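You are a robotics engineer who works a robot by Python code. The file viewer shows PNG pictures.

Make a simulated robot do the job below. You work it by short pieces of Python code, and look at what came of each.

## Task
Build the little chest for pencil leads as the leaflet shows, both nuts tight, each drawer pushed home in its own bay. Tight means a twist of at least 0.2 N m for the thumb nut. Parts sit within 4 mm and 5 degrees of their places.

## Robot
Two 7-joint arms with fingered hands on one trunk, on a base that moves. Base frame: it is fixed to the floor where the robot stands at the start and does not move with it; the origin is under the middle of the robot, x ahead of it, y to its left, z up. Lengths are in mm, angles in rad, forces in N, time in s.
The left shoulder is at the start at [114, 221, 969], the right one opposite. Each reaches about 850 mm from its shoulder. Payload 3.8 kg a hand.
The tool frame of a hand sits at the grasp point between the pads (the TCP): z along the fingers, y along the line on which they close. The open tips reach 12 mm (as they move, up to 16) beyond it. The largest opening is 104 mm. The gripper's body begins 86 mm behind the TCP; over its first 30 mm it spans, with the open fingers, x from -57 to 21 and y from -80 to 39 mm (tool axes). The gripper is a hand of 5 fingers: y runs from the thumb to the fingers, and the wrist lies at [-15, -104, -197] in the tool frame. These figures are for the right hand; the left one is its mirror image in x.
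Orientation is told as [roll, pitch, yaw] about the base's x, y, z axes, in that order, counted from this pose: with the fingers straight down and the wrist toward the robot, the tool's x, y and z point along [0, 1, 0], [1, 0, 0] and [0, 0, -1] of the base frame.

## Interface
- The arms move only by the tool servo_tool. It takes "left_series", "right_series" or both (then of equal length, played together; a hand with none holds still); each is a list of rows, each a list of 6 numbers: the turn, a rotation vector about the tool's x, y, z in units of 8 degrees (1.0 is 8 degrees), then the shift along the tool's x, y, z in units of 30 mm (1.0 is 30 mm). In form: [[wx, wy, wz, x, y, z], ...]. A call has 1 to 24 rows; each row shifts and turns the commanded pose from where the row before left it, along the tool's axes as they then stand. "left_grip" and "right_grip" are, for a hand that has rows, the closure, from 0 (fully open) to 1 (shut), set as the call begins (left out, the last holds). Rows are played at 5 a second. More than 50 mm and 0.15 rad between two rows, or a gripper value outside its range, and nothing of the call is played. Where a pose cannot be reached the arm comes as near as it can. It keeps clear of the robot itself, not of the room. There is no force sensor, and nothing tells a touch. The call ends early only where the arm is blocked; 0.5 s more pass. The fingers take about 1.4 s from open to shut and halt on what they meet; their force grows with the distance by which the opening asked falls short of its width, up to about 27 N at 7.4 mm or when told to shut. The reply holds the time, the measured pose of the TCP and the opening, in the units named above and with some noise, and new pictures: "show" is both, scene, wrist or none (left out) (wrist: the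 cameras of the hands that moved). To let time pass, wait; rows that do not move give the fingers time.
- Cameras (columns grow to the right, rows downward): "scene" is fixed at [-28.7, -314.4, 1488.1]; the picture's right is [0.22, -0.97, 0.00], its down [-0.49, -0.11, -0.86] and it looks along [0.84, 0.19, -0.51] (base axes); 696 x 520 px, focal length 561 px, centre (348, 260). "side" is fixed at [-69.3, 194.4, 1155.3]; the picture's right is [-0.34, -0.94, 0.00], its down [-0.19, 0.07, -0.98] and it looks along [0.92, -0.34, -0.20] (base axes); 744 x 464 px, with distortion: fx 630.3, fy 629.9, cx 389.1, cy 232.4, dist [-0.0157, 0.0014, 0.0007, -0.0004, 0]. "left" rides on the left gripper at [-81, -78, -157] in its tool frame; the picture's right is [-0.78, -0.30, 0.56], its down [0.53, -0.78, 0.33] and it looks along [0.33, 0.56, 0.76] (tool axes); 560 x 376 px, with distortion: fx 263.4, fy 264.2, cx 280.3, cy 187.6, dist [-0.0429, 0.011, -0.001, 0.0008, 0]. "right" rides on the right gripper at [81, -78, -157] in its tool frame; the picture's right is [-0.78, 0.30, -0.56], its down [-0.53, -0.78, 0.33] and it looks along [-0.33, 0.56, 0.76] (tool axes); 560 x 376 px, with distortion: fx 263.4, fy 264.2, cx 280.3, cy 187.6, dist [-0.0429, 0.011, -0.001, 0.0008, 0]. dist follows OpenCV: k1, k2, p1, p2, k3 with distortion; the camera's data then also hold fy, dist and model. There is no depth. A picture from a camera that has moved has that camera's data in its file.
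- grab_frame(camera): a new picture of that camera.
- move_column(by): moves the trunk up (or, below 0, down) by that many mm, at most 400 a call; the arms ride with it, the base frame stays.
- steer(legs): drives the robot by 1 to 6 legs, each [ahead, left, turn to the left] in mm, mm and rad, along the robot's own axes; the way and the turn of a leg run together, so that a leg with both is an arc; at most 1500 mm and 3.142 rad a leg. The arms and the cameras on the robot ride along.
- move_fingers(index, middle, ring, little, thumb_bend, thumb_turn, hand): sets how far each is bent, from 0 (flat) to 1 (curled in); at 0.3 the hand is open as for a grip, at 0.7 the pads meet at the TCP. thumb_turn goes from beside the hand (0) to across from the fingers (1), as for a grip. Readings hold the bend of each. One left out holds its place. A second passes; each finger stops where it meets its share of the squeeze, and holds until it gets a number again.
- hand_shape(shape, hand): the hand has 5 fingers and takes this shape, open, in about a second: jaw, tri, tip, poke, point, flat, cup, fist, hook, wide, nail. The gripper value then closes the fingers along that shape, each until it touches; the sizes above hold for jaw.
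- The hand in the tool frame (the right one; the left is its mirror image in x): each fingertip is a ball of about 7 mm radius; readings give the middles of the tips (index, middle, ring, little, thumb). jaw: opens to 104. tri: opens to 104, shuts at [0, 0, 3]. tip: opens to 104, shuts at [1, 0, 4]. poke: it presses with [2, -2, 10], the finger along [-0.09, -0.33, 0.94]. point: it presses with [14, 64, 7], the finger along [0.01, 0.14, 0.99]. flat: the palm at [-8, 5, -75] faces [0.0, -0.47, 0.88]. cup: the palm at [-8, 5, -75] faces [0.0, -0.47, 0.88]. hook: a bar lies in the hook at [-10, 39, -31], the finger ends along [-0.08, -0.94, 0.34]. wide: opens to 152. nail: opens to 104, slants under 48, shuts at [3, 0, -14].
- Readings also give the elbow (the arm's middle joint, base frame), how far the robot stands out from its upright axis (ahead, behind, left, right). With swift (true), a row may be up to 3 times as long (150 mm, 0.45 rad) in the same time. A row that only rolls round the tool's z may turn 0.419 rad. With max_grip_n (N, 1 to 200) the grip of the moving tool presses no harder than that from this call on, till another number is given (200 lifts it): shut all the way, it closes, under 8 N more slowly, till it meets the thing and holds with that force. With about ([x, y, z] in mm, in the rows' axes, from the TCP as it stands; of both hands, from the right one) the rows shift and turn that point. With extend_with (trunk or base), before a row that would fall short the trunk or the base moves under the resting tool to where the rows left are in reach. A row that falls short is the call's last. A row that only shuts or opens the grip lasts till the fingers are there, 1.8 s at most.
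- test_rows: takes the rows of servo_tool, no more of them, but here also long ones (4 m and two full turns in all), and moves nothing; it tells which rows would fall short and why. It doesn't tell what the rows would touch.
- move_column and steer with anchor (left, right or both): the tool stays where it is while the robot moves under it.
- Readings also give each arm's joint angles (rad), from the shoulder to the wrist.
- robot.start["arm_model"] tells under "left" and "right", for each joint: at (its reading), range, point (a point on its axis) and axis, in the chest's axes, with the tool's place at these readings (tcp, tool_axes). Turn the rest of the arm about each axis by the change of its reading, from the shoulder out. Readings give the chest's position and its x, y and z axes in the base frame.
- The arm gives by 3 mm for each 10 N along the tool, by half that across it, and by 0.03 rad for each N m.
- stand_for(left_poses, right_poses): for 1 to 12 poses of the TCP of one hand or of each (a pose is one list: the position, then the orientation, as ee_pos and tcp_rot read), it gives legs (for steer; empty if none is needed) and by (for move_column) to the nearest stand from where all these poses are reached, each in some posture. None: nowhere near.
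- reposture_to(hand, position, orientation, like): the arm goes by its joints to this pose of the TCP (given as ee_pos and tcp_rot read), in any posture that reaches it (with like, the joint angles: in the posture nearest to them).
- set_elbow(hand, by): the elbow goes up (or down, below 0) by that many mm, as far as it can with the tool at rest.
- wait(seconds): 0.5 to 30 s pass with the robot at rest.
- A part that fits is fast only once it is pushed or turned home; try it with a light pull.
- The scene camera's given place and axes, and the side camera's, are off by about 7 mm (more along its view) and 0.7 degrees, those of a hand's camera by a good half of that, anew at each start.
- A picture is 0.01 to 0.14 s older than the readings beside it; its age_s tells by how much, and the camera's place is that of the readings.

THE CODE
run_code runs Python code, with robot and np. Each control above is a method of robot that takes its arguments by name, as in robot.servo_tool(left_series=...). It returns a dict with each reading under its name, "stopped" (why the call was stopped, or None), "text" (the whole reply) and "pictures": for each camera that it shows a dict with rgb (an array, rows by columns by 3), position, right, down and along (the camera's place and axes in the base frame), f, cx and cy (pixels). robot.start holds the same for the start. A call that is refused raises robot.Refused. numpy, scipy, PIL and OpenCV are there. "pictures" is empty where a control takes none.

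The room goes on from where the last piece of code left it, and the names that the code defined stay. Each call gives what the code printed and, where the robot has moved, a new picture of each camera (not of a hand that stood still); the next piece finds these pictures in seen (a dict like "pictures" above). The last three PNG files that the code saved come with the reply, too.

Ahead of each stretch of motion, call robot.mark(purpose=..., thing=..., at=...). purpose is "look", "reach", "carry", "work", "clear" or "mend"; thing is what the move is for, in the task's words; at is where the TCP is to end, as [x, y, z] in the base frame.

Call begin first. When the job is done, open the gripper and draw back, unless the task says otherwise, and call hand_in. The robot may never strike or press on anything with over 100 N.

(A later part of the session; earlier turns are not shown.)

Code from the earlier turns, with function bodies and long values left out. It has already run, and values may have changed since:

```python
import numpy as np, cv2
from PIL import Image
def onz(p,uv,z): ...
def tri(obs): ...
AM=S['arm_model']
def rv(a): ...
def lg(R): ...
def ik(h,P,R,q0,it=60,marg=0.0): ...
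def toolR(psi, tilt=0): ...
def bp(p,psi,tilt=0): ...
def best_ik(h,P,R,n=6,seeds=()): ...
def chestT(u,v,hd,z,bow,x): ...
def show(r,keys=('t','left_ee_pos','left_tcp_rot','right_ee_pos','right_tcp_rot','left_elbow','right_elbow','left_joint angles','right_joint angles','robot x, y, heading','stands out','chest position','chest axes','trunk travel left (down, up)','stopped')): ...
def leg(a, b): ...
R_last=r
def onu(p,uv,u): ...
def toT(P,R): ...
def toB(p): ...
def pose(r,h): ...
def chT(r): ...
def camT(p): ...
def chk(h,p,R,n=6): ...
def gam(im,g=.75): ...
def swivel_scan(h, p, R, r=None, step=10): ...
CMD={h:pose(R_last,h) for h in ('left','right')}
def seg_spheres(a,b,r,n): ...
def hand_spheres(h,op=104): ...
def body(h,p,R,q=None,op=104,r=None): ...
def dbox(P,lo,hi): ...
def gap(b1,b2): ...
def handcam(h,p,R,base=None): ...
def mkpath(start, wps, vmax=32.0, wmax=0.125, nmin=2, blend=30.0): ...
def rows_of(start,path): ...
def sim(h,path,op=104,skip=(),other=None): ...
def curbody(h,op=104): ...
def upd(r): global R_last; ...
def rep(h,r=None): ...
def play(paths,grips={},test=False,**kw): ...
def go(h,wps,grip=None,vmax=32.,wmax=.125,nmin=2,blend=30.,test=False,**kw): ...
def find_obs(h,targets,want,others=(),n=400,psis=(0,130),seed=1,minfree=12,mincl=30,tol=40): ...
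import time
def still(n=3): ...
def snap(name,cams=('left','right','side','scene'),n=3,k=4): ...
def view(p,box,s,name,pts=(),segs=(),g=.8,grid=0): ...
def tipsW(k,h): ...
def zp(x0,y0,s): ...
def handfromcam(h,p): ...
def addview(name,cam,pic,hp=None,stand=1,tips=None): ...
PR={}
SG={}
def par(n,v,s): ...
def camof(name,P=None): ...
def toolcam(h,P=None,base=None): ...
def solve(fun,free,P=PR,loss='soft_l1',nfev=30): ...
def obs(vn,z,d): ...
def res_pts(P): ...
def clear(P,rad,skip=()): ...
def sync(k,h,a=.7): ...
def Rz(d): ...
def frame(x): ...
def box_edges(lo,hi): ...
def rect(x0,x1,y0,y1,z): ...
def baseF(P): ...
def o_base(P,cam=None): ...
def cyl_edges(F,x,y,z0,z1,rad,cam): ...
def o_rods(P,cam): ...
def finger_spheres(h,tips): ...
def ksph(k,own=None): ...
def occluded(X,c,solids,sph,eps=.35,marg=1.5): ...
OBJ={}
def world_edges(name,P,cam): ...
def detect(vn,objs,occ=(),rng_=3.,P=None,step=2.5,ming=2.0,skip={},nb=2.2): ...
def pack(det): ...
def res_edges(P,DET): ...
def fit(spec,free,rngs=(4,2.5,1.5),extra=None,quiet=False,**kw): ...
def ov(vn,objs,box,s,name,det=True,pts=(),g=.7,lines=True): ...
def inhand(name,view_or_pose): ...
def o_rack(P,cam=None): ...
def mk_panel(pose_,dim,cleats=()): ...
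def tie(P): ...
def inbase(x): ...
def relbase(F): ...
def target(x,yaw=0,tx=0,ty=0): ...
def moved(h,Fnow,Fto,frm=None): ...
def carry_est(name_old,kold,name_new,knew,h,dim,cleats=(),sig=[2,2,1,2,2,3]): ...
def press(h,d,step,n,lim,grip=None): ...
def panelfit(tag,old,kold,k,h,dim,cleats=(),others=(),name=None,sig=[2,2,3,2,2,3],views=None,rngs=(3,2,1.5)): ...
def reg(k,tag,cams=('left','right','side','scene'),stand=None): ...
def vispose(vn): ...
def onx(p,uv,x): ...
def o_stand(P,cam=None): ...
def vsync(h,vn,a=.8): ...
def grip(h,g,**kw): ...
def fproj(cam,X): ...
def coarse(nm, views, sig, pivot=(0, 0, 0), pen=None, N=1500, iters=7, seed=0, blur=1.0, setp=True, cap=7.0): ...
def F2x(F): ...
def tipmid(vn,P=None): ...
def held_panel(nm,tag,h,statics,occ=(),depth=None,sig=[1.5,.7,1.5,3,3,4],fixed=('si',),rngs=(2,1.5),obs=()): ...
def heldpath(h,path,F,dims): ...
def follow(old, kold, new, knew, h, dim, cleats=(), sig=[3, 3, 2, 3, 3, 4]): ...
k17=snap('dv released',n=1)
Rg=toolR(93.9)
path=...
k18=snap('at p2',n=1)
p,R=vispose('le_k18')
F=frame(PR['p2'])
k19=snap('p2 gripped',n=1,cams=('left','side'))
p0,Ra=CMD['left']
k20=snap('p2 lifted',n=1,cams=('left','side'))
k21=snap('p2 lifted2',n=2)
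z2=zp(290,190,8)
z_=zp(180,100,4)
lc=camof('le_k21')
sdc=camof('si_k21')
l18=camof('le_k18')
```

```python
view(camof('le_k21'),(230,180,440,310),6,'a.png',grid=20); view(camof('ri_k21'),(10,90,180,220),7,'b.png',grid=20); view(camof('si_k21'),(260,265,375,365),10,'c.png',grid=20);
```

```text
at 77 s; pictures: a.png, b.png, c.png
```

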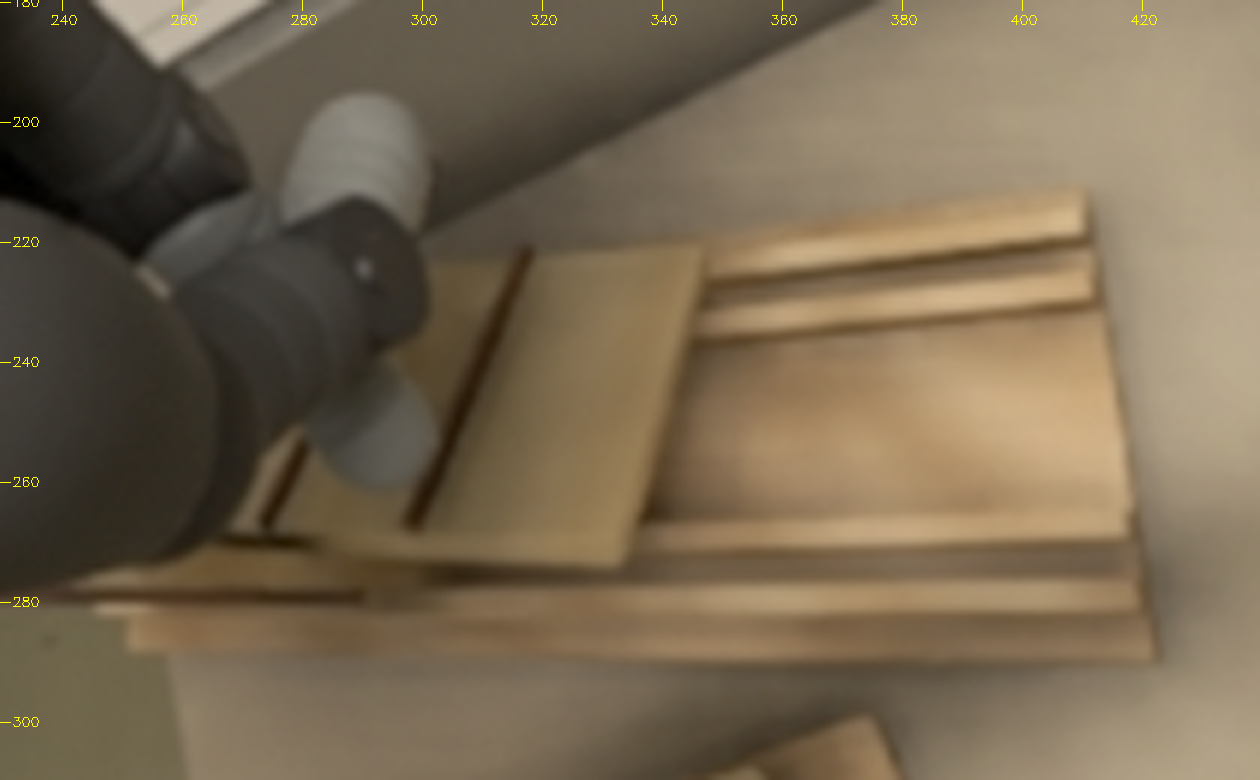

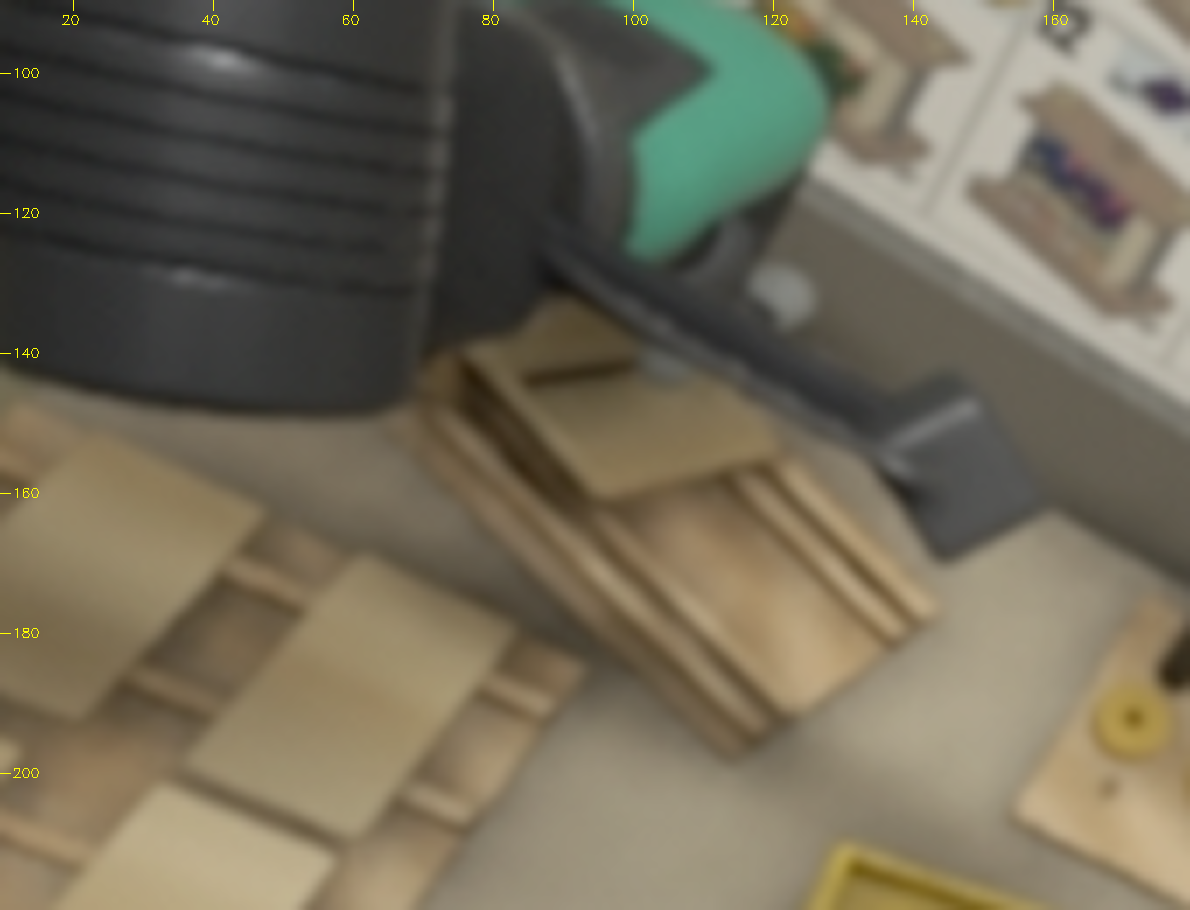

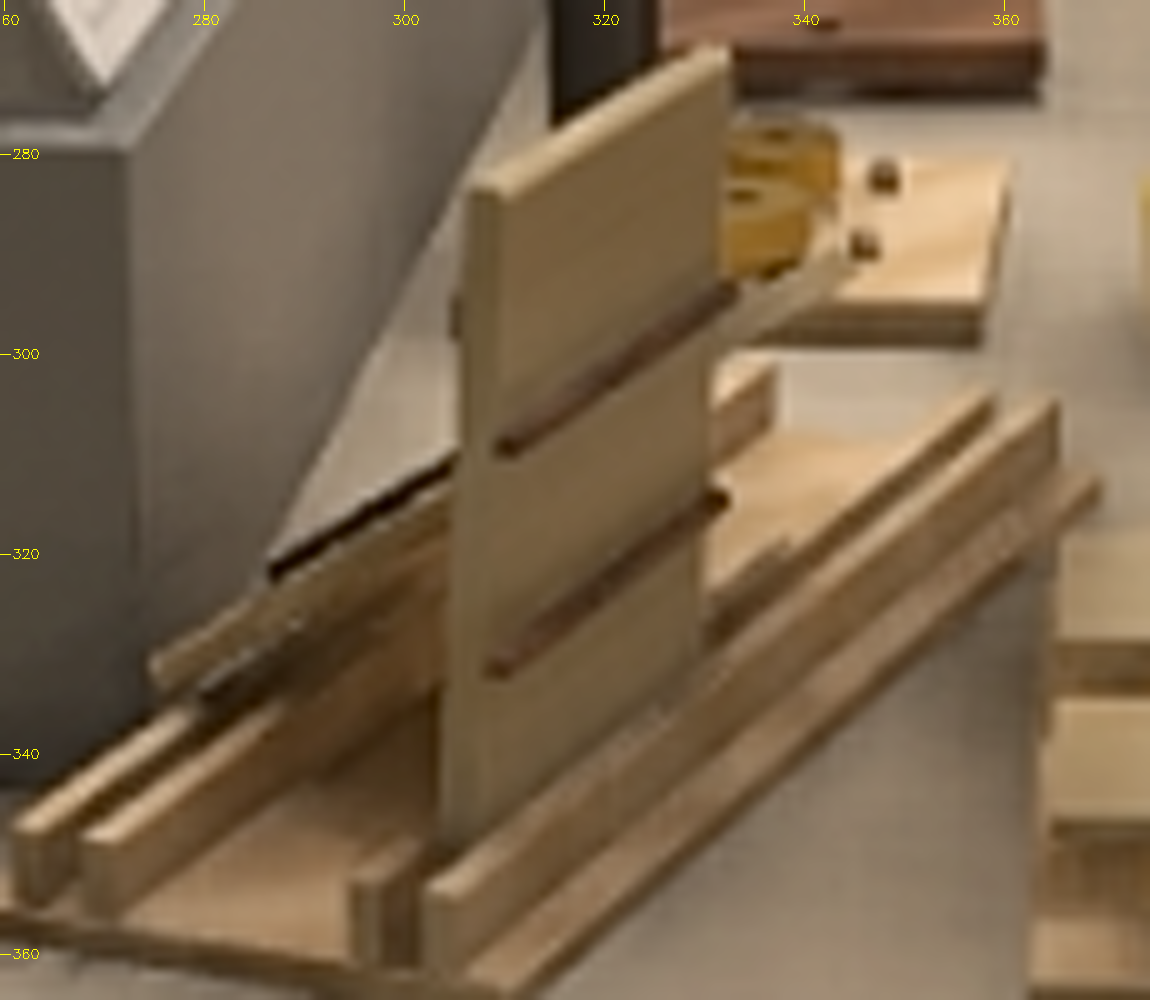

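```python
lc,rc,sdc=camof('le_k21'),camof('ri_k21'),camof('si_k21'); za,zb,zc=zp(230,180,6),zp(10,90,7),zp(260,265,10)
A1=tri([(lc,za(622,568)),(rc,zb(603,500)),(sdc,zc(850,258))]); A2=tri([(lc,za(706,243)),(rc,zb(783,452))]); print(A1,A2)
print('cleat front ends',tri([(lc,za(413,528)),(rc,zb(525,380))]),'back-left corner',onz(sdc,zc(155,660),826))
fr,br=A1[0],A2[0]; bl=onz(sdc,zc(155,660),826)
ex=(br-fr)/np.linalg.norm(br-fr); ez=br-bl; ez-=ex*(ez@ex); ez/=np.linalg.norm(ez); ey=np.cross(ez,ex); print(ex,ey,ez,np.linalg.norm(br-fr),np.linalg.norm(br-bl))
def mk_free(name,Rbase,dim,cleats):
    f=mk_panel(lambda P:(P[name][:3],rv(np.radians(P[name][3:]))@Rbase),dim,cleats); return f
# assume first: right end = top.  cleats lie on the -y side, which must face up
if ey[2]>0: ex,ey=-ex,-ey
Rf=np.array([ex,ey,ez]).T; par('pf',np.r_[(fr+br)/2-ez*104.7+ey*2.8,0,0,0],[5,5,5,6,6,6]); OBJ['pf']=mk_free('pf',Rf,'sd_d',(-1,))
par('p1',[53,297,807.5,0,0,-17.5],[4,4,.5,2,.1,3])
def o_rack(P,cam=None):
    x=P['rackp']; return (np.array([x[0],x[1],801.]),Rz(x[2])),np.zeros((0,2,3)),[((-112,-34,0),(108,-20,18)),((-112,20,0),(108,34,18))]
par('rackp',[118,305,-18],[5,5,3]); OBJ['rack']=o_rack
coarse('p1',{'si_k21':['rack'],'sc_k21':['rack'],'le_k21':['rack']},[2,2,.3,1,.1,2],(0,0,50))
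fit({'le_k21':(['pf'],['p1']),'si_k21':(['pf','p1'],['rack']),'sc_k21':(['p1'],['rack','pf']),'ri_k21':(['pf'],['p1'])},['pf','p1'],rngs=(4,3,2,1.5),ming=1.3)
F=OBJ['pf'](PR)[0]; print(F); print([F[0]+F[1]@np.array([x,-2.8,z]) for x in (-37.2,37.2) for z in (0,104.7)])
ov('le_k21',['pf','p1'],(230,180,440,310),6,'a.png'); ov('si_k21',['pf','p1'],(260,265,375,365),10,'b.png')
def face(vn,F,y,name=None,s=5,pad=6):
    xs=np.arange(-37.2-pad,37.2+pad,1/s); zs=np.arange(104.7+pad,-pad,-1/s); G=np.stack(np.broadcast_arrays(xs[None],y,zs[:,None]),-1)
    cam=camof(vn); uv=fproj(cam,F[0]+G@F[1].T).astype(np.float32); return cv2.remap(cam['rgb'],uv,None,cv2.INTER_CUBIC)
F2=frame(PR['p2'])
ims=[face('sc0',F2,-2.8),face('le_k18',F2,-2.8),face('le_k21',F,-2.8)]
Image.fromarray(gam(np.hstack(ims))).save('c.png')
```

```text
(array([144.6 , 268.25, 862.28]), [0.3, 1.0, 1.2]) (array([162.49, 338.03, 797.03]), [0.5, 0.5])
cleat front ends (array([109.79, 287.54, 864.24]), [0.0, 0.0]) back-left corner [ 64.34 363.9  826.  ]
[ 0.18  0.72 -0.67] [0.37 0.58 0.72] [ 0.91 -0.38 -0.16] 97.1898781633547 105.54889937849521
coarse p1 [-1.59  2.09 -0.16  2.49 -0.02 -0.47] 79.8 from 60.0
pf [ 55.62 344.4  841.03   4.24  -5.17  -1.52] +- [0.28 0.57 0.45 0.29 0.43 0.41]
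p1 [ 54.45 302.73 807.04   3.6    0.   -18.9 ] +- [1.04 0.3  0.37 0.26 0.1  0.25]
   le_k21 56 0.98   si_k21 131 0.94   sc_k21 30 0.39   ri_k21 9 2.06
(array([ 55.62, 344.4 , 841.03]), array([[-0.26, -0.31,  0.91],
       [-0.76, -0.52, -0.39],
       [ 0.6 , -0.8 , -0.1 ]]))
[array([ 66.2 , 374.09, 821.07]), array([161.8 , 332.76, 810.31]), array([ 46.79, 317.61, 865.45]), array([142.38, 276.29, 854.68])]
at 77 s; pictures: a.png, b.png, c.png
```

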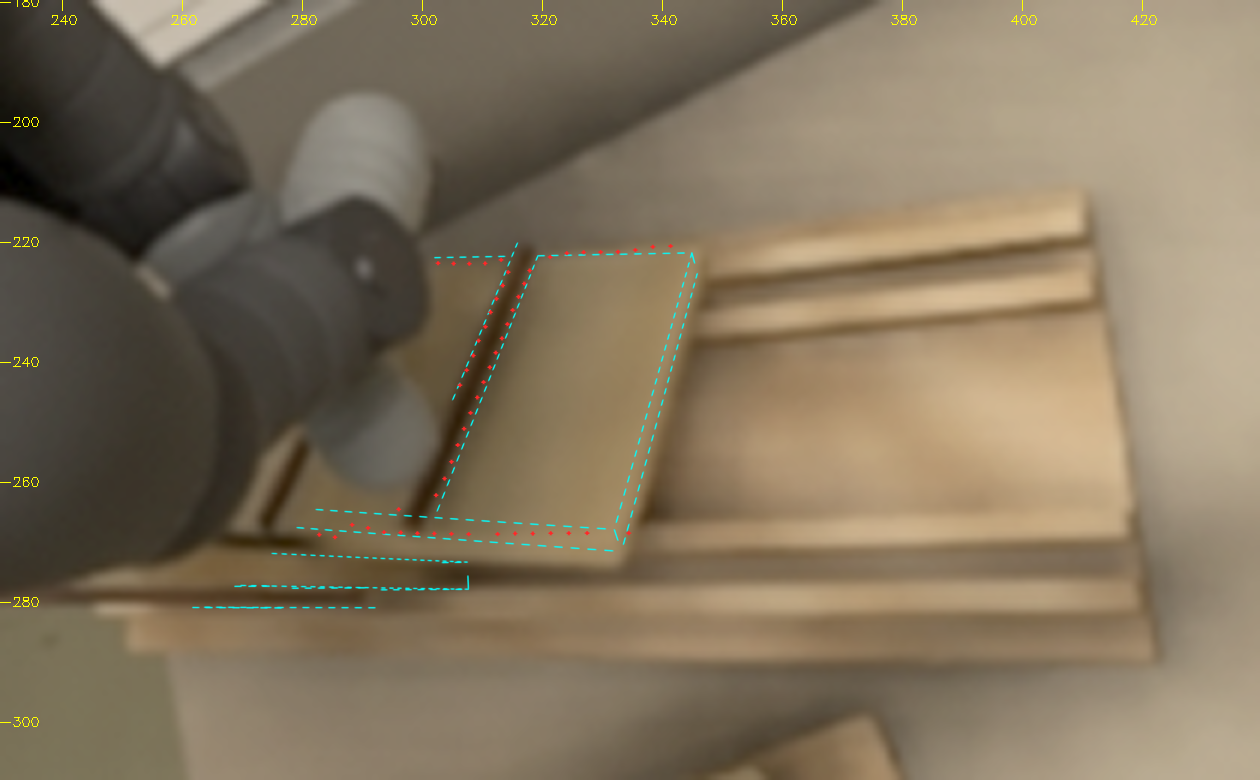

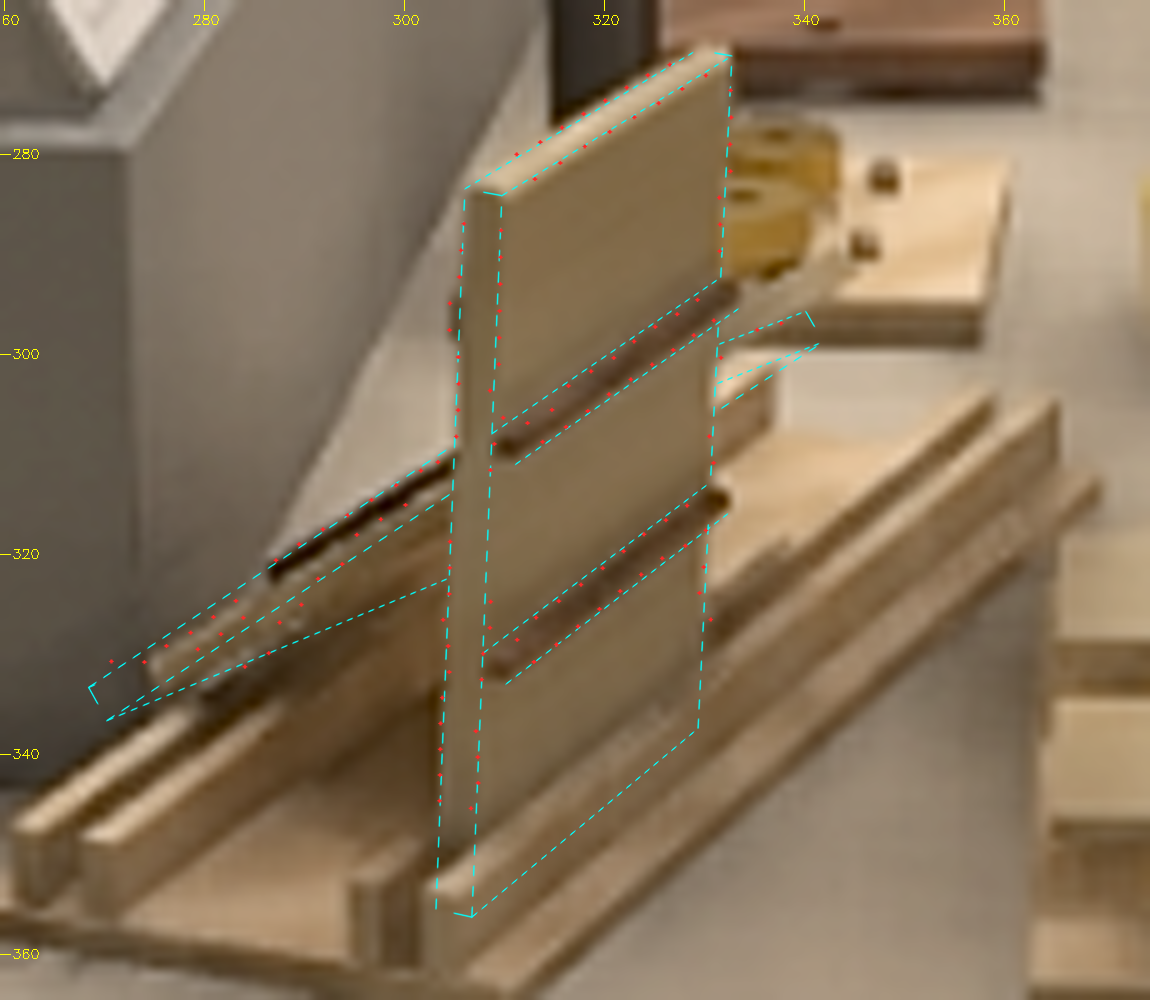

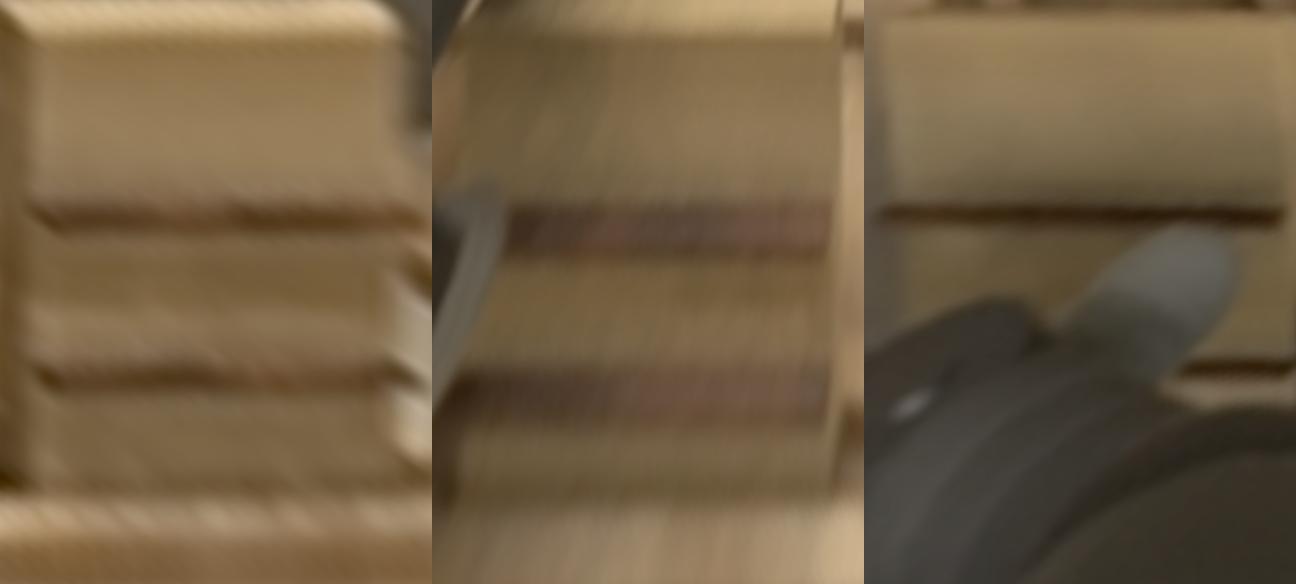

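```python
robot.mark(purpose='mend',thing='fallen side panel',at=toB(CMD['left'][0]))
r=robot.hand_shape(shape='tri',hand='left'); upd(r); print(r['left_fingertips'],r['left_bend'],r['left_gripper_width'])
k22=snap('tri open',n=2,k=10); reg(k22,'k22')
view(camof('le_k22'),(210,180,440,310),6,'a.png',grid=20); view(camof('si_k22'),(260,130,400,365),5,'b.png',grid=20);
```

```text
[[-8.3, 51.6, 4.4], [9.7, 51.4, 4.3], [25.3, -6.6, -55.9], [36.9, -8.2, -62.4], [0.1, -55.4, 2.6]] [0.34, 0.35, 0.95, 0.96, 0.34, 0.98] 94.9
at 80 s; pictures: scene, left, side, a.png, b.png
```

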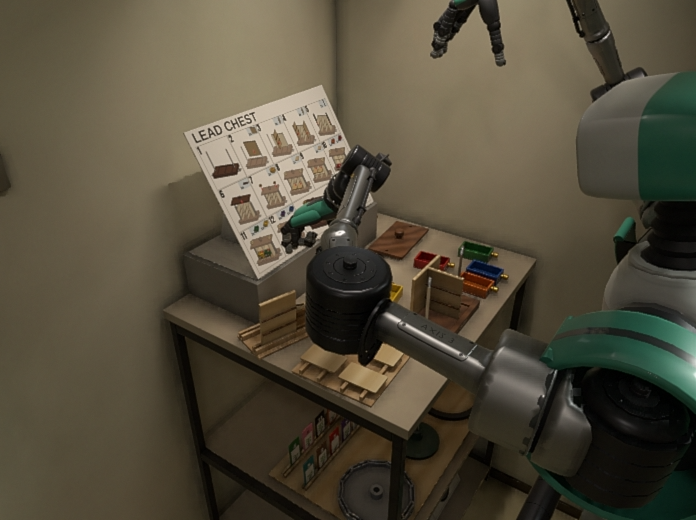

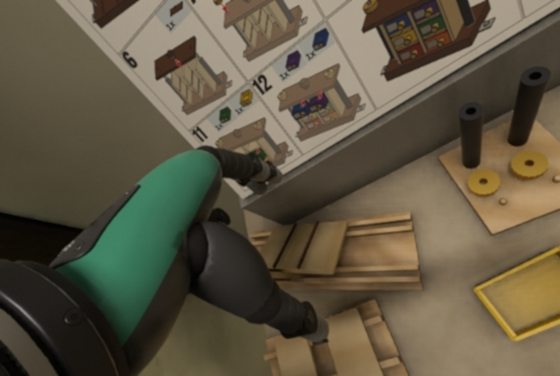

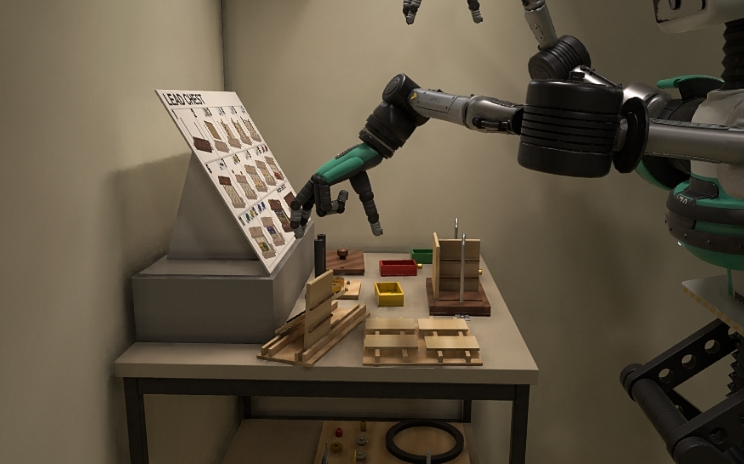

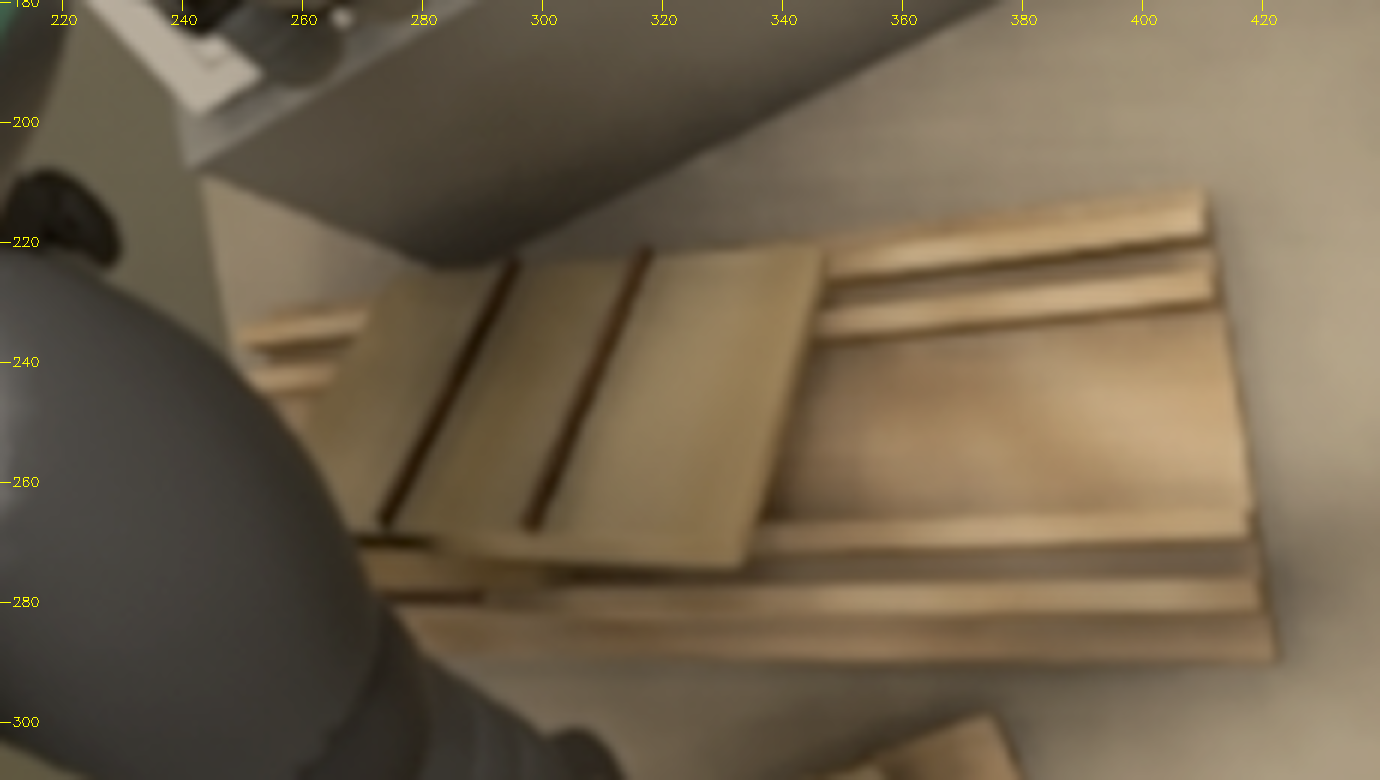

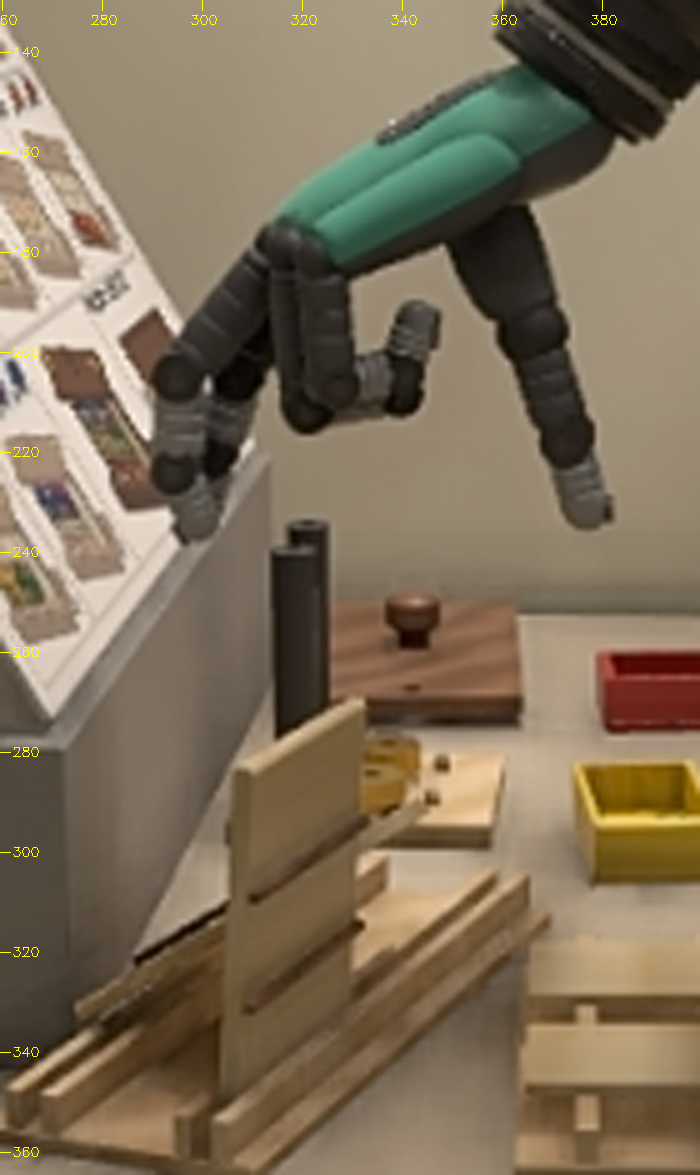

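```python
za=zp(210,180,6)
def pm(P,l): F=OBJ['pf'](P)[0]; return F[0]+F[1]@np.array(l,float)
par('cl_f',[36,68],[4,4])
def rp(P):
    c1,c2=104.7-P['cl_f']; lc,rc,sdc=camof('le_k22',P),camof('ri_k21',P),camof('si_k21',P)
    L=[(lc,(37.2,2.8,104.7),za(743,568),.6),(lc,(-37.2,-2.8,104.7),za(822,243),.8),(lc,(-37.2,-2.8,0),za(393,277),1),(lc,(37.2,-4.6,c1),za(532,529),.6),(lc,(-37.2,-6,c1),za(648,247),.6),(lc,(37.2,-4.6,c2),za(385,526),.6),(lc,(-37.2,-6,c2),za(516,259),.6),
       (sdc,(-37.2,0,0),zc(157,672),.5),(sdc,(37.2,0,104.7),zc(850,258),.8),(sdc,(-37.2,-4.8,c2),zc(273,573),.6),(rc,(37.2,0,104.7),zb(603,500),1.5),(rc,(-37.2,0,104.7),zb(783,452),1.5)]
    return np.concatenate([(fproj(c,pm(P,l))-uv)/s for c,l,uv,s in L])
SG['pf']=(SG['pf'][0],np.array([20,20,20,20,20,20.])); sd_=solve(rp,['pf','cl_f']); print(PR['pf'],PR['cl_f'],sd_,rp(PR))
OBJ['pfp']=mk_free('pf',Rf,'sd_d',())
fit({'le_k22':(['pfp'],['p1','pf']),'si_k22':(['pfp'],['p1','rack','pf'])},['pf','cl_f'],rngs=(2,1.5),ming=1.3,extra=rp,nb=-1)
F=OBJ['pf'](PR)[0]; print(F); print([F[0]+F[1]@np.array([x,0,z]) for x in (-37.2,37.2) for z in (0,104.7)])
ov('le_k22',['pf','p1'],(210,180,440,310),6,'a.png'); ov('si_k22',['pf','p1'],(260,265,375,365),10,'b.png')
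def enh(im):
    f=im.astype(float); m=np.median(f[60:-60,60:-60].reshape(-1,3),0); return np.clip((f/m-1)*3.5*128+128,0,255).astype(np.uint8)
ims=[face('sc0',F2,-2.8),face('le_k1',F2,-2.8),face('le_k18',F2,-2.8),face('le_k22',F,-2.8)]
Image.fromarray(np.vstack([gam(np.hstack(ims)),np.hstack([enh(i) for i in ims])])).resize((1296,875)).save('c.png')
```

```text
[ 58.75 336.74 843.22   3.74 -10.63   0.27] [37.26 69.12] {'pf': array([0.51, 0.48, 0.81, 0.47, 0.78, 0.38]), 'cl_f': array([0.73, 0.78])} [ 0.21 -0.2   0.2   0.83 -0.33  0.22  0.16  0.63 -0.12  0.28  0.07  0.13  0.26 -0.27 -0.38  0.42 -0.25 -0.91 -1.08 -0.52  0.54 -0.79 -0.09  0.13]
pf [ 58.56 337.58 842.08   4.15 -11.11  -0.1 ] +- [0.28 0.31 0.37 0.24 0.34 0.24]
cl_f [37.23 69.18] +- [0.6  0.64]
   le_k22 66 0.4   si_k22 43 0.34
(array([ 58.56, 337.58, 842.08]), array([[-0.31, -0.22,  0.93],
       [-0.76, -0.53, -0.38],
       [ 0.57, -0.82, -0.01]]))
[array([ 69.95, 365.96, 820.88]), array([166.97, 326.61, 820.35]), array([ 47.17, 309.21, 863.27]), array([144.2 , 269.87, 862.73])]
at 80 s; pictures: a.png, b.png, c.png
```

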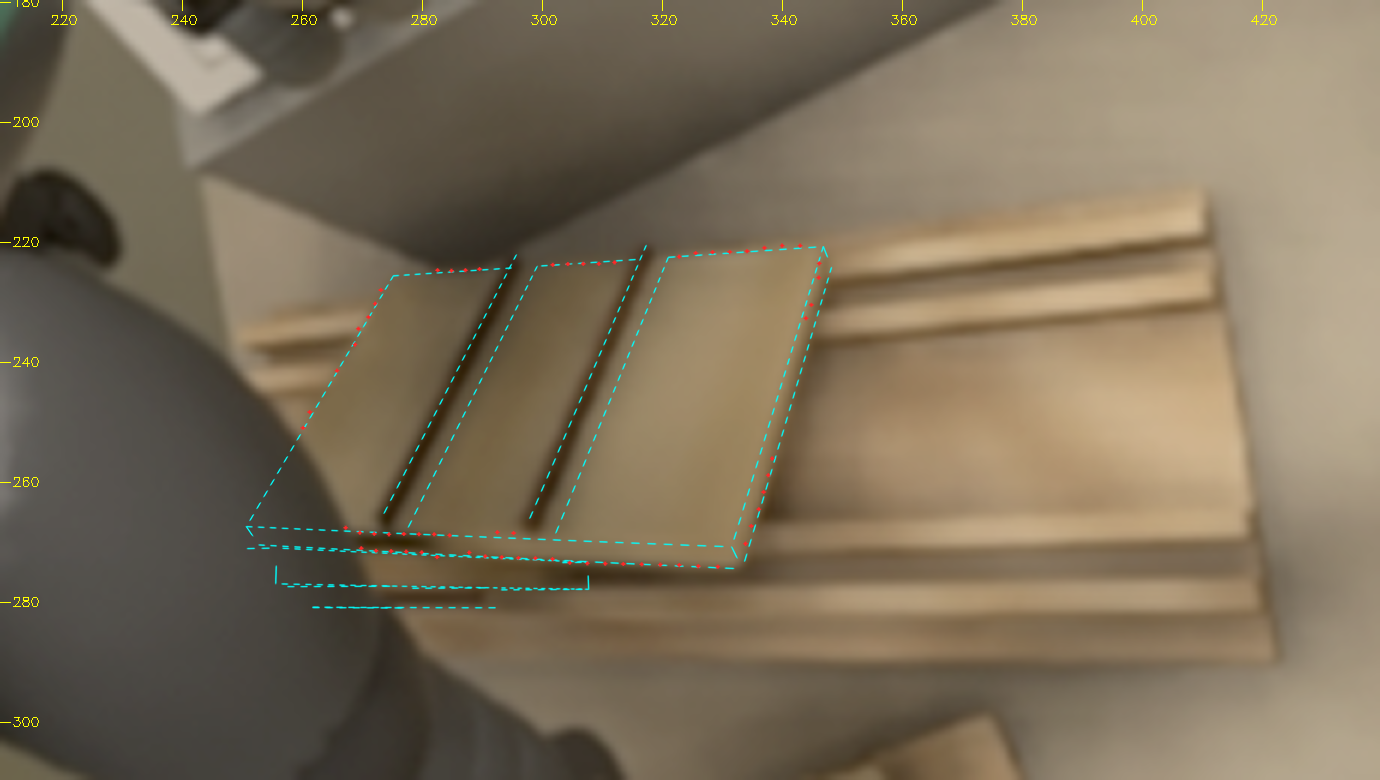

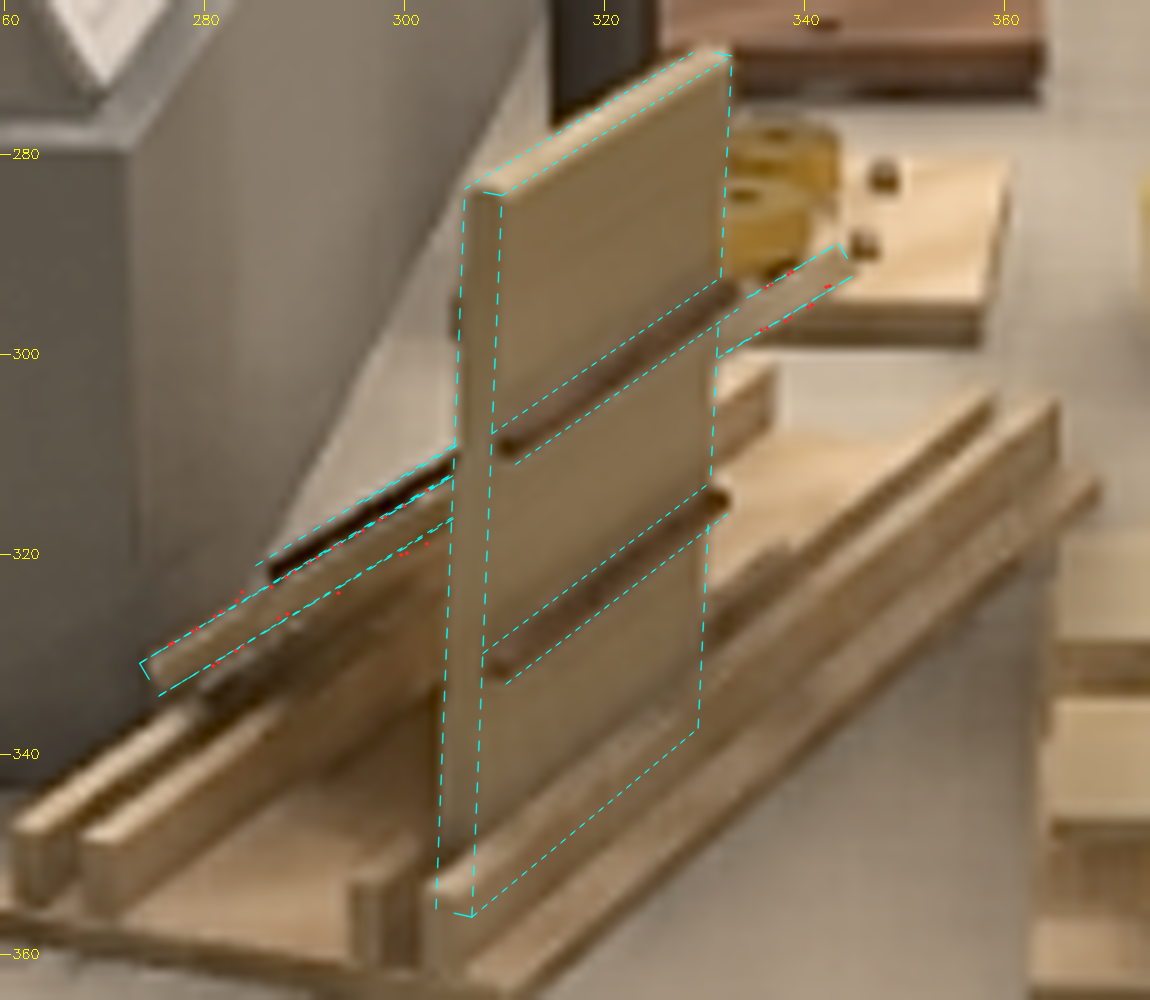

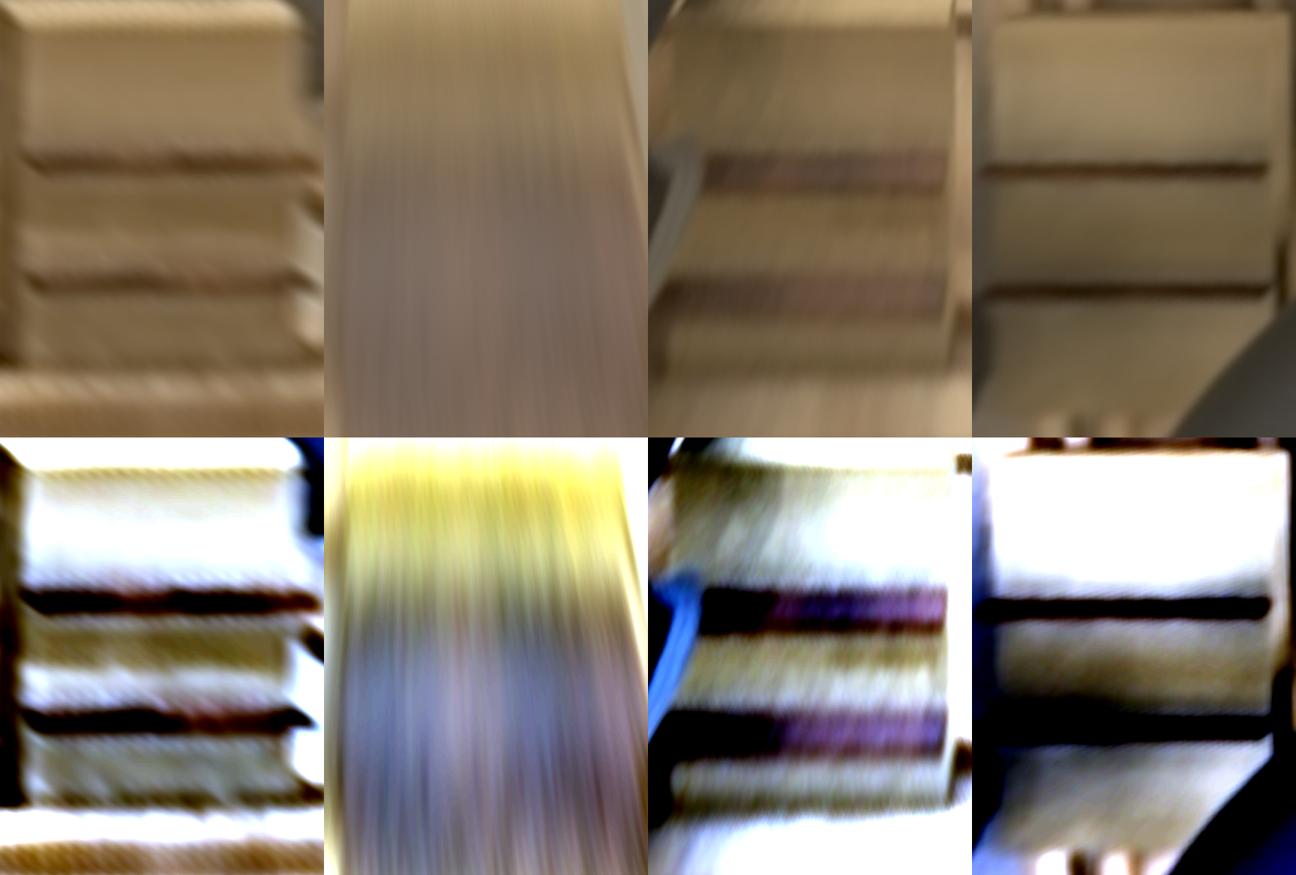

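```python
def prof(vn,F,x0,x1):
    im=face(vn,F,-2.8,s=2,pad=0).astype(float); xs=np.arange(-37.2,37.2,.5); m=(xs>x0)&(xs<x1); c=im[:,m].mean(1); return c
img=np.full((700,1100,3),255,np.uint8)
def plot(y,col,off):
    pts=np.c_[np.arange(len(y))*5+20,off-(y-np.median(y))*2500].astype(np.int32); cv2.polylines(img,[pts],False,col,1,cv2.LINE_AA)
for vn,F_,col,off,fl in (('sc0',F2,(255,0,0),120,1),('le_k18',F2,(0,150,0),240,1),('le_k11',F2,(150,150,0),240,1),('le_k22',F,(0,0,255),400,1),('le_k22',F,(0,0,0),560,-1)):
    if vn=='le_k11': continue
    c=prof(vn,F_,0,25)[::fl]; plot(np.clip(c[:,2]/c[:,1],0,9),col,off)
for z in range(0,110,10): cv2.line(img,(20+z*10,680),(20+z*10,700),(0,0,0),1); cv2.putText(img,str(z),(22+z*10,675),0,.45,(0,0,0),1)
Image.fromarray(img).save('a.png')
```

```text
at 80 s; pictures: a.png
```

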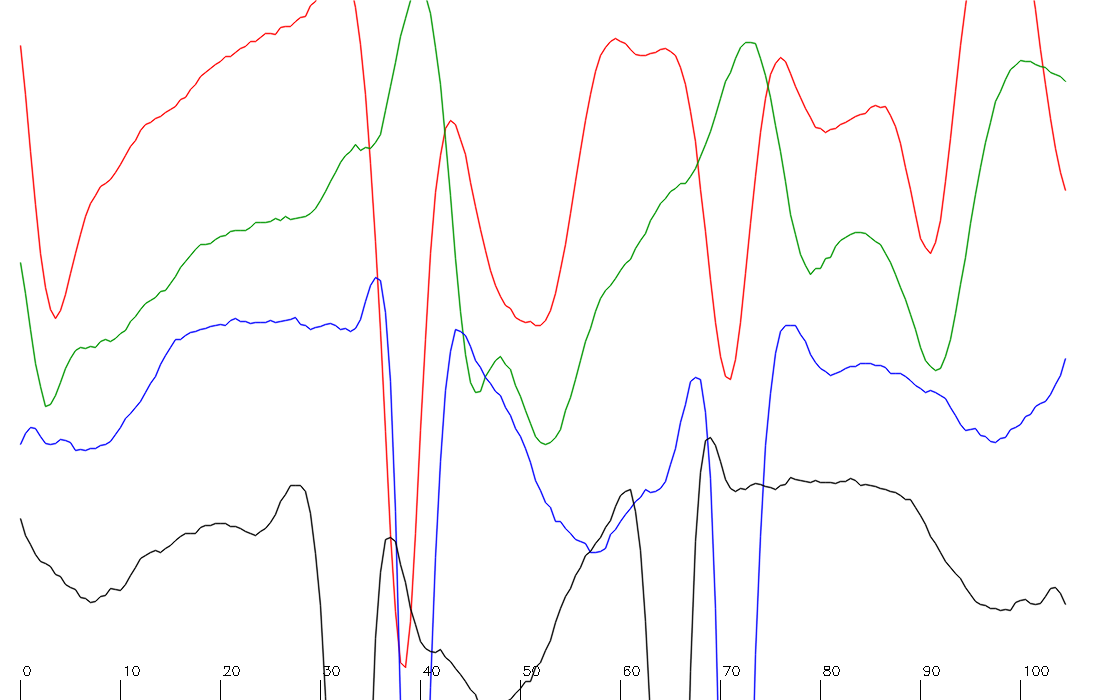

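```python
Fp=OBJ['pf'](PR)[0]; Fp=(Fp[0]+Fp[1][:,2]*104.7,np.array([-Fp[1][:,0],Fp[1][:,1],-Fp[1][:,2]]).T)   # true frame: origin at the foot
GL=(np.array([-26,0,23.]),np.array([[0,0,-1.],[0,1,0],[1,0,0]]).T)
GR=(np.array([-20,0,98.5]),np.array([[1,0,0.],[0,-1,0],[0,0,-1]]).T)
def comp(F,G): return F[0]+F[1]@G[0],F[1]@G[1]
def inv(F): return -F[1].T@F[0],F[1].T
print(np.linalg.det(GL[1]),np.linalg.det(GR[1]))
gl=comp(Fp,GL); print(gl)
for o in swivel_scan('left',*gl)[:5]: print(o)
print('right place');  gr=comp(target((-52.2,-3,-10),90),GR)
for o in swivel_scan('right',*gr)[:5]: print(o)
def ikm(h,p,R,q0,r=None):
    # IK with the margin pushed up along the null space
    c0,Rc=chT(r or R_last); m=AM[h]; P=Rc.T@(p-c0); Rr=Rc.T@R; best=None; q=np.array(q0,float)
    for mg in (.02,.12,.25,.4):
        q2,e=ik(h,P,Rr,q,it=40,marg=mg)
        if e>1e-3: break
        q=q2; best=(float(min(np.r_[q-m['lo'],m['hi']-q])),q)
    return best
g=np.random.default_rng(0); res=[]; t0=time.time()
qL0=np.array([1.6,.3,-1.3,1.6,1.2,-1.2,0.]); qR0=np.array([2.0,.5,-2.0,1.9,-1.7,1.6,-.6])
while time.time()-t0<40:
    Rp=Rz(g.uniform(20,200))@rv(np.radians([g.uniform(-70,70),g.uniform(-70,70),0])); c=np.array([g.uniform(-20,260),g.uniform(30,260),g.uniform(900,1020)])
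    F_=(c-Rp[:,2]*52,Rp); l=comp(F_,GL); r_=comp(F_,GR)
    if min(clear(*body('left',*l,op=20)).values())<20 or min(clear(*body('right',*r_,op=30)).values())<20: continue
    b=ikm('right',*r_,qR0)
    if b is None or b[0]<.2: continue
    a=None
    for q7 in (0,-2,2):
        a=ikm('left',*l,np.r_[qL0[:6],q7])
        if a: break
    if a is None or a[0]<.2: continue
    bl,br_=body('left',*l,a[1],20),body('right',*r_,b[1],30)
    res.append((min(a[0],b[0]),gap(bl,br_),min(list(clear(*bl).values())+list(clear(*br_).values())),c,F_,a[1],b[1]))
print(len(res))
res.sort(key=lambda t:-t[0])
for o in res[:14]: print(round(o[0],2),round(o[1]),round(o[2]),o[3],'x',o[4][1][:,0],'y',o[4][1][:,1],'z',o[4][1][:,2],o[5],o[6])
```

```text
1.0 1.0
(array([126.31, 287.05, 856.47]), array([[ 0.93, -0.22,  0.31],
       [-0.38, -0.53,  0.76],
       [-0.01, -0.82, -0.57]]))
(0.59, array([ 1.93,  0.19, -1.95,  1.31, -1.56,  1.06,  0.81]), array([-166.76,   16.97, 1140.08]))
(0.58, array([ 1.52,  0.22, -1.37,  1.31,  1.09, -1.41, -2.42]), array([-175.96,   11.33, 1037.59]))
(0.58, array([ 1.95,  0.18, -1.97,  1.31, -1.54,  1.04,  0.81]), array([-164.99,   16.46, 1144.5 ]))
(0.51, array([ 1.41,  0.19, -1.21,  1.31, -2.19,  1.5 ,  0.67]), array([-168.38,    4.24, 1010.32]))
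(0.42, array([ 2.07,  0.12, -2.15,  1.31, -1.36,  0.92,  0.79]), array([-149.15,   10.85, 1174.49]))
right place
(0.25, array([ 2.33,  0.49, -2.13,  2.06, -1.38,  1.75, -0.24]), array([ 416.56,  -62.63, 1234.85]))
(0.04, array([ 2.08,  0.6 , -1.88,  2.06, -1.53,  1.97, -0.21]), array([ 441.36,  -51.06, 1174.19]))
(0.03, array([ 2.07,  0.6 , -1.87,  2.06,  1.61, -1.98,  2.93]), array([ 441.98,  -50.89, 1172.25]))
(0.03, array([ 2.07,  0.6 , -1.87,  2.06,  1.61, -1.98,  2.93]), array([ 442.02,  -50.87, 1172.11]))
(0.03, array([ 2.07,  0.6 , -1.87,  2.06, -1.53,  1.98, -0.21]), array([ 441.86,  -50.83, 1172.33]))
101
0.75 52 36 [  5.24 246.84 965.87] x [0.86 0.51 0.01] y [-0.23  0.37  0.9 ] z [ 0.45 -0.77  0.44] [ 1.13  0.95 -1.47  1.6   1.22  0.99  0.51] [ 2.04  0.35 -1.68  1.76 -1.68  1.21  0.89]
0.63 52 34 [200.11 245.17 961.02] x [ 0.71  0.61 -0.36] y [0.04 0.48 0.88] z [ 0.7  -0.64  0.31] [ 0.54  0.23 -0.61  1.82 -0.13 -0.16  0.84] [ 1.92  1.11 -1.64  1.87 -1.14  1.02  0.03]
0.62 52 66 [ -7.7  208.47 938.58] x [ 0.82  0.56 -0.16] y [-0.19  0.52  0.83] z [ 0.55 -0.65  0.53] [ 0.36  0.94 -0.62  1.89  0.94  0.51  0.51] [ 2.    0.4  -1.66  1.78 -1.5   1.16  0.79]
0.56 52 27 [198.63 156.86 962.25] x [ 0.36  0.92 -0.14] y [-0.43  0.3   0.85] z [ 0.83 -0.25  0.5 ] [ 0.4   0.16 -1.07  1.9  -1.63 -1.08  2.04] [ 2.05  1.14 -1.68  1.95 -1.11  1.37 -0.42]
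0.56 52 26 [204.83 228.5  942.54] x [ 0.6   0.64 -0.49] y [-0.07  0.65  0.76] z [ 0.8  -0.42  0.43] [ 0.59  0.3  -0.81  1.96 -0.56 -0.63  1.39] [ 1.91  0.99 -1.65  1.62 -0.91  1.31 -0.19]
0.53 52 52 [ 90.19 252.48 986.27] x [ 0.24  0.95 -0.2 ] y [-0.37  0.28  0.89] z [ 0.9  -0.14  0.42] [ 0.49  0.33 -0.82  1.98 -1.34 -0.95  1.88] [ 1.94  0.64 -1.59  1.39 -1.01  1.39 -0.58]
0.53 52 26 [241.41 243.21 937.15] x [ 0.26  0.79 -0.56] y [0.05 0.56 0.82] z [ 0.96 -0.24  0.1 ] [ 0.98  0.21 -1.23  1.81 -0.67 -1.16  1.41] [ 1.75  0.95 -1.66  1.23 -0.59  1.48 -0.87]
0.52 52 24 [203.53 165.96 939.43] x [ 0.27  0.88 -0.4 ] y [-0.25  0.46  0.85] z [ 0.93 -0.13  0.35] [ 0.72  0.25 -1.29  1.99 -1.12 -1.36  1.68] [ 1.91  1.09 -1.69  1.69 -0.86  1.41 -0.65]
0.52 52 34 [  1.65 254.75 913.29] x [ 0.78  0.61 -0.16] y [-0.39  0.67  0.63] z [ 0.49 -0.43  0.76] [ 0.21  0.48 -0.3   1.83  0.56  0.15  0.8 ] [ 1.96  0.14 -1.66  1.18 -1.23  1.49  0.33]
0.5 52 70 [179.46 211.46 993.06] x [ 0.45  0.86 -0.24] y [-0.42  0.44  0.79] z [ 0.79 -0.26  0.56] [ 0.44  0.16 -0.87  1.99 -1.27 -0.86  1.87] [ 2.08  0.87 -1.65  1.62 -1.04  1.51 -0.32]
0.49 52 39 [ 77.4  121.36 980.28] x [0.07 1.   0.05] y [-0.57  0.01  0.82] z [ 0.82 -0.09  0.57] [ 0.33  0.33 -1.11  2.01 -1.84 -1.46  2.15] [ 2.08  0.85 -1.61  2.03 -1.23  1.34 -0.37]
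0.48 52 55 [  8.14 215.6  930.19] x [ 0.68  0.73 -0.12] y [-0.5   0.57  0.65] z [ 0.54 -0.38  0.75] [-0.03  0.13 -0.14  2.03 -0.19  0.08  1.2 ] [ 2.01  0.25 -1.64  1.42 -1.24  1.5   0.3 ]
0.48 52 47 [ -7.73 131.29 903.04] x [0.71 0.65 0.27] y [-0.62  0.38  0.69] z [ 0.34 -0.66  0.67] [-0.    0.49 -0.48  1.76  0.62  0.95  0.68] [ 2.04  0.13 -1.71  1.88 -1.62  1.53  0.94]
0.46 52 76 [-12.06 195.42 901.92] x [ 0.82  0.51 -0.26] y [-0.32  0.79  0.53] z [ 0.48 -0.35  0.81] [ 0.    0.64 -0.21  2.05  0.44  0.02  1.07] [ 1.95  0.15 -1.65  1.29 -1.12  1.5   0.51]
at 80 s; pictures: none, as the robot has not moved
```

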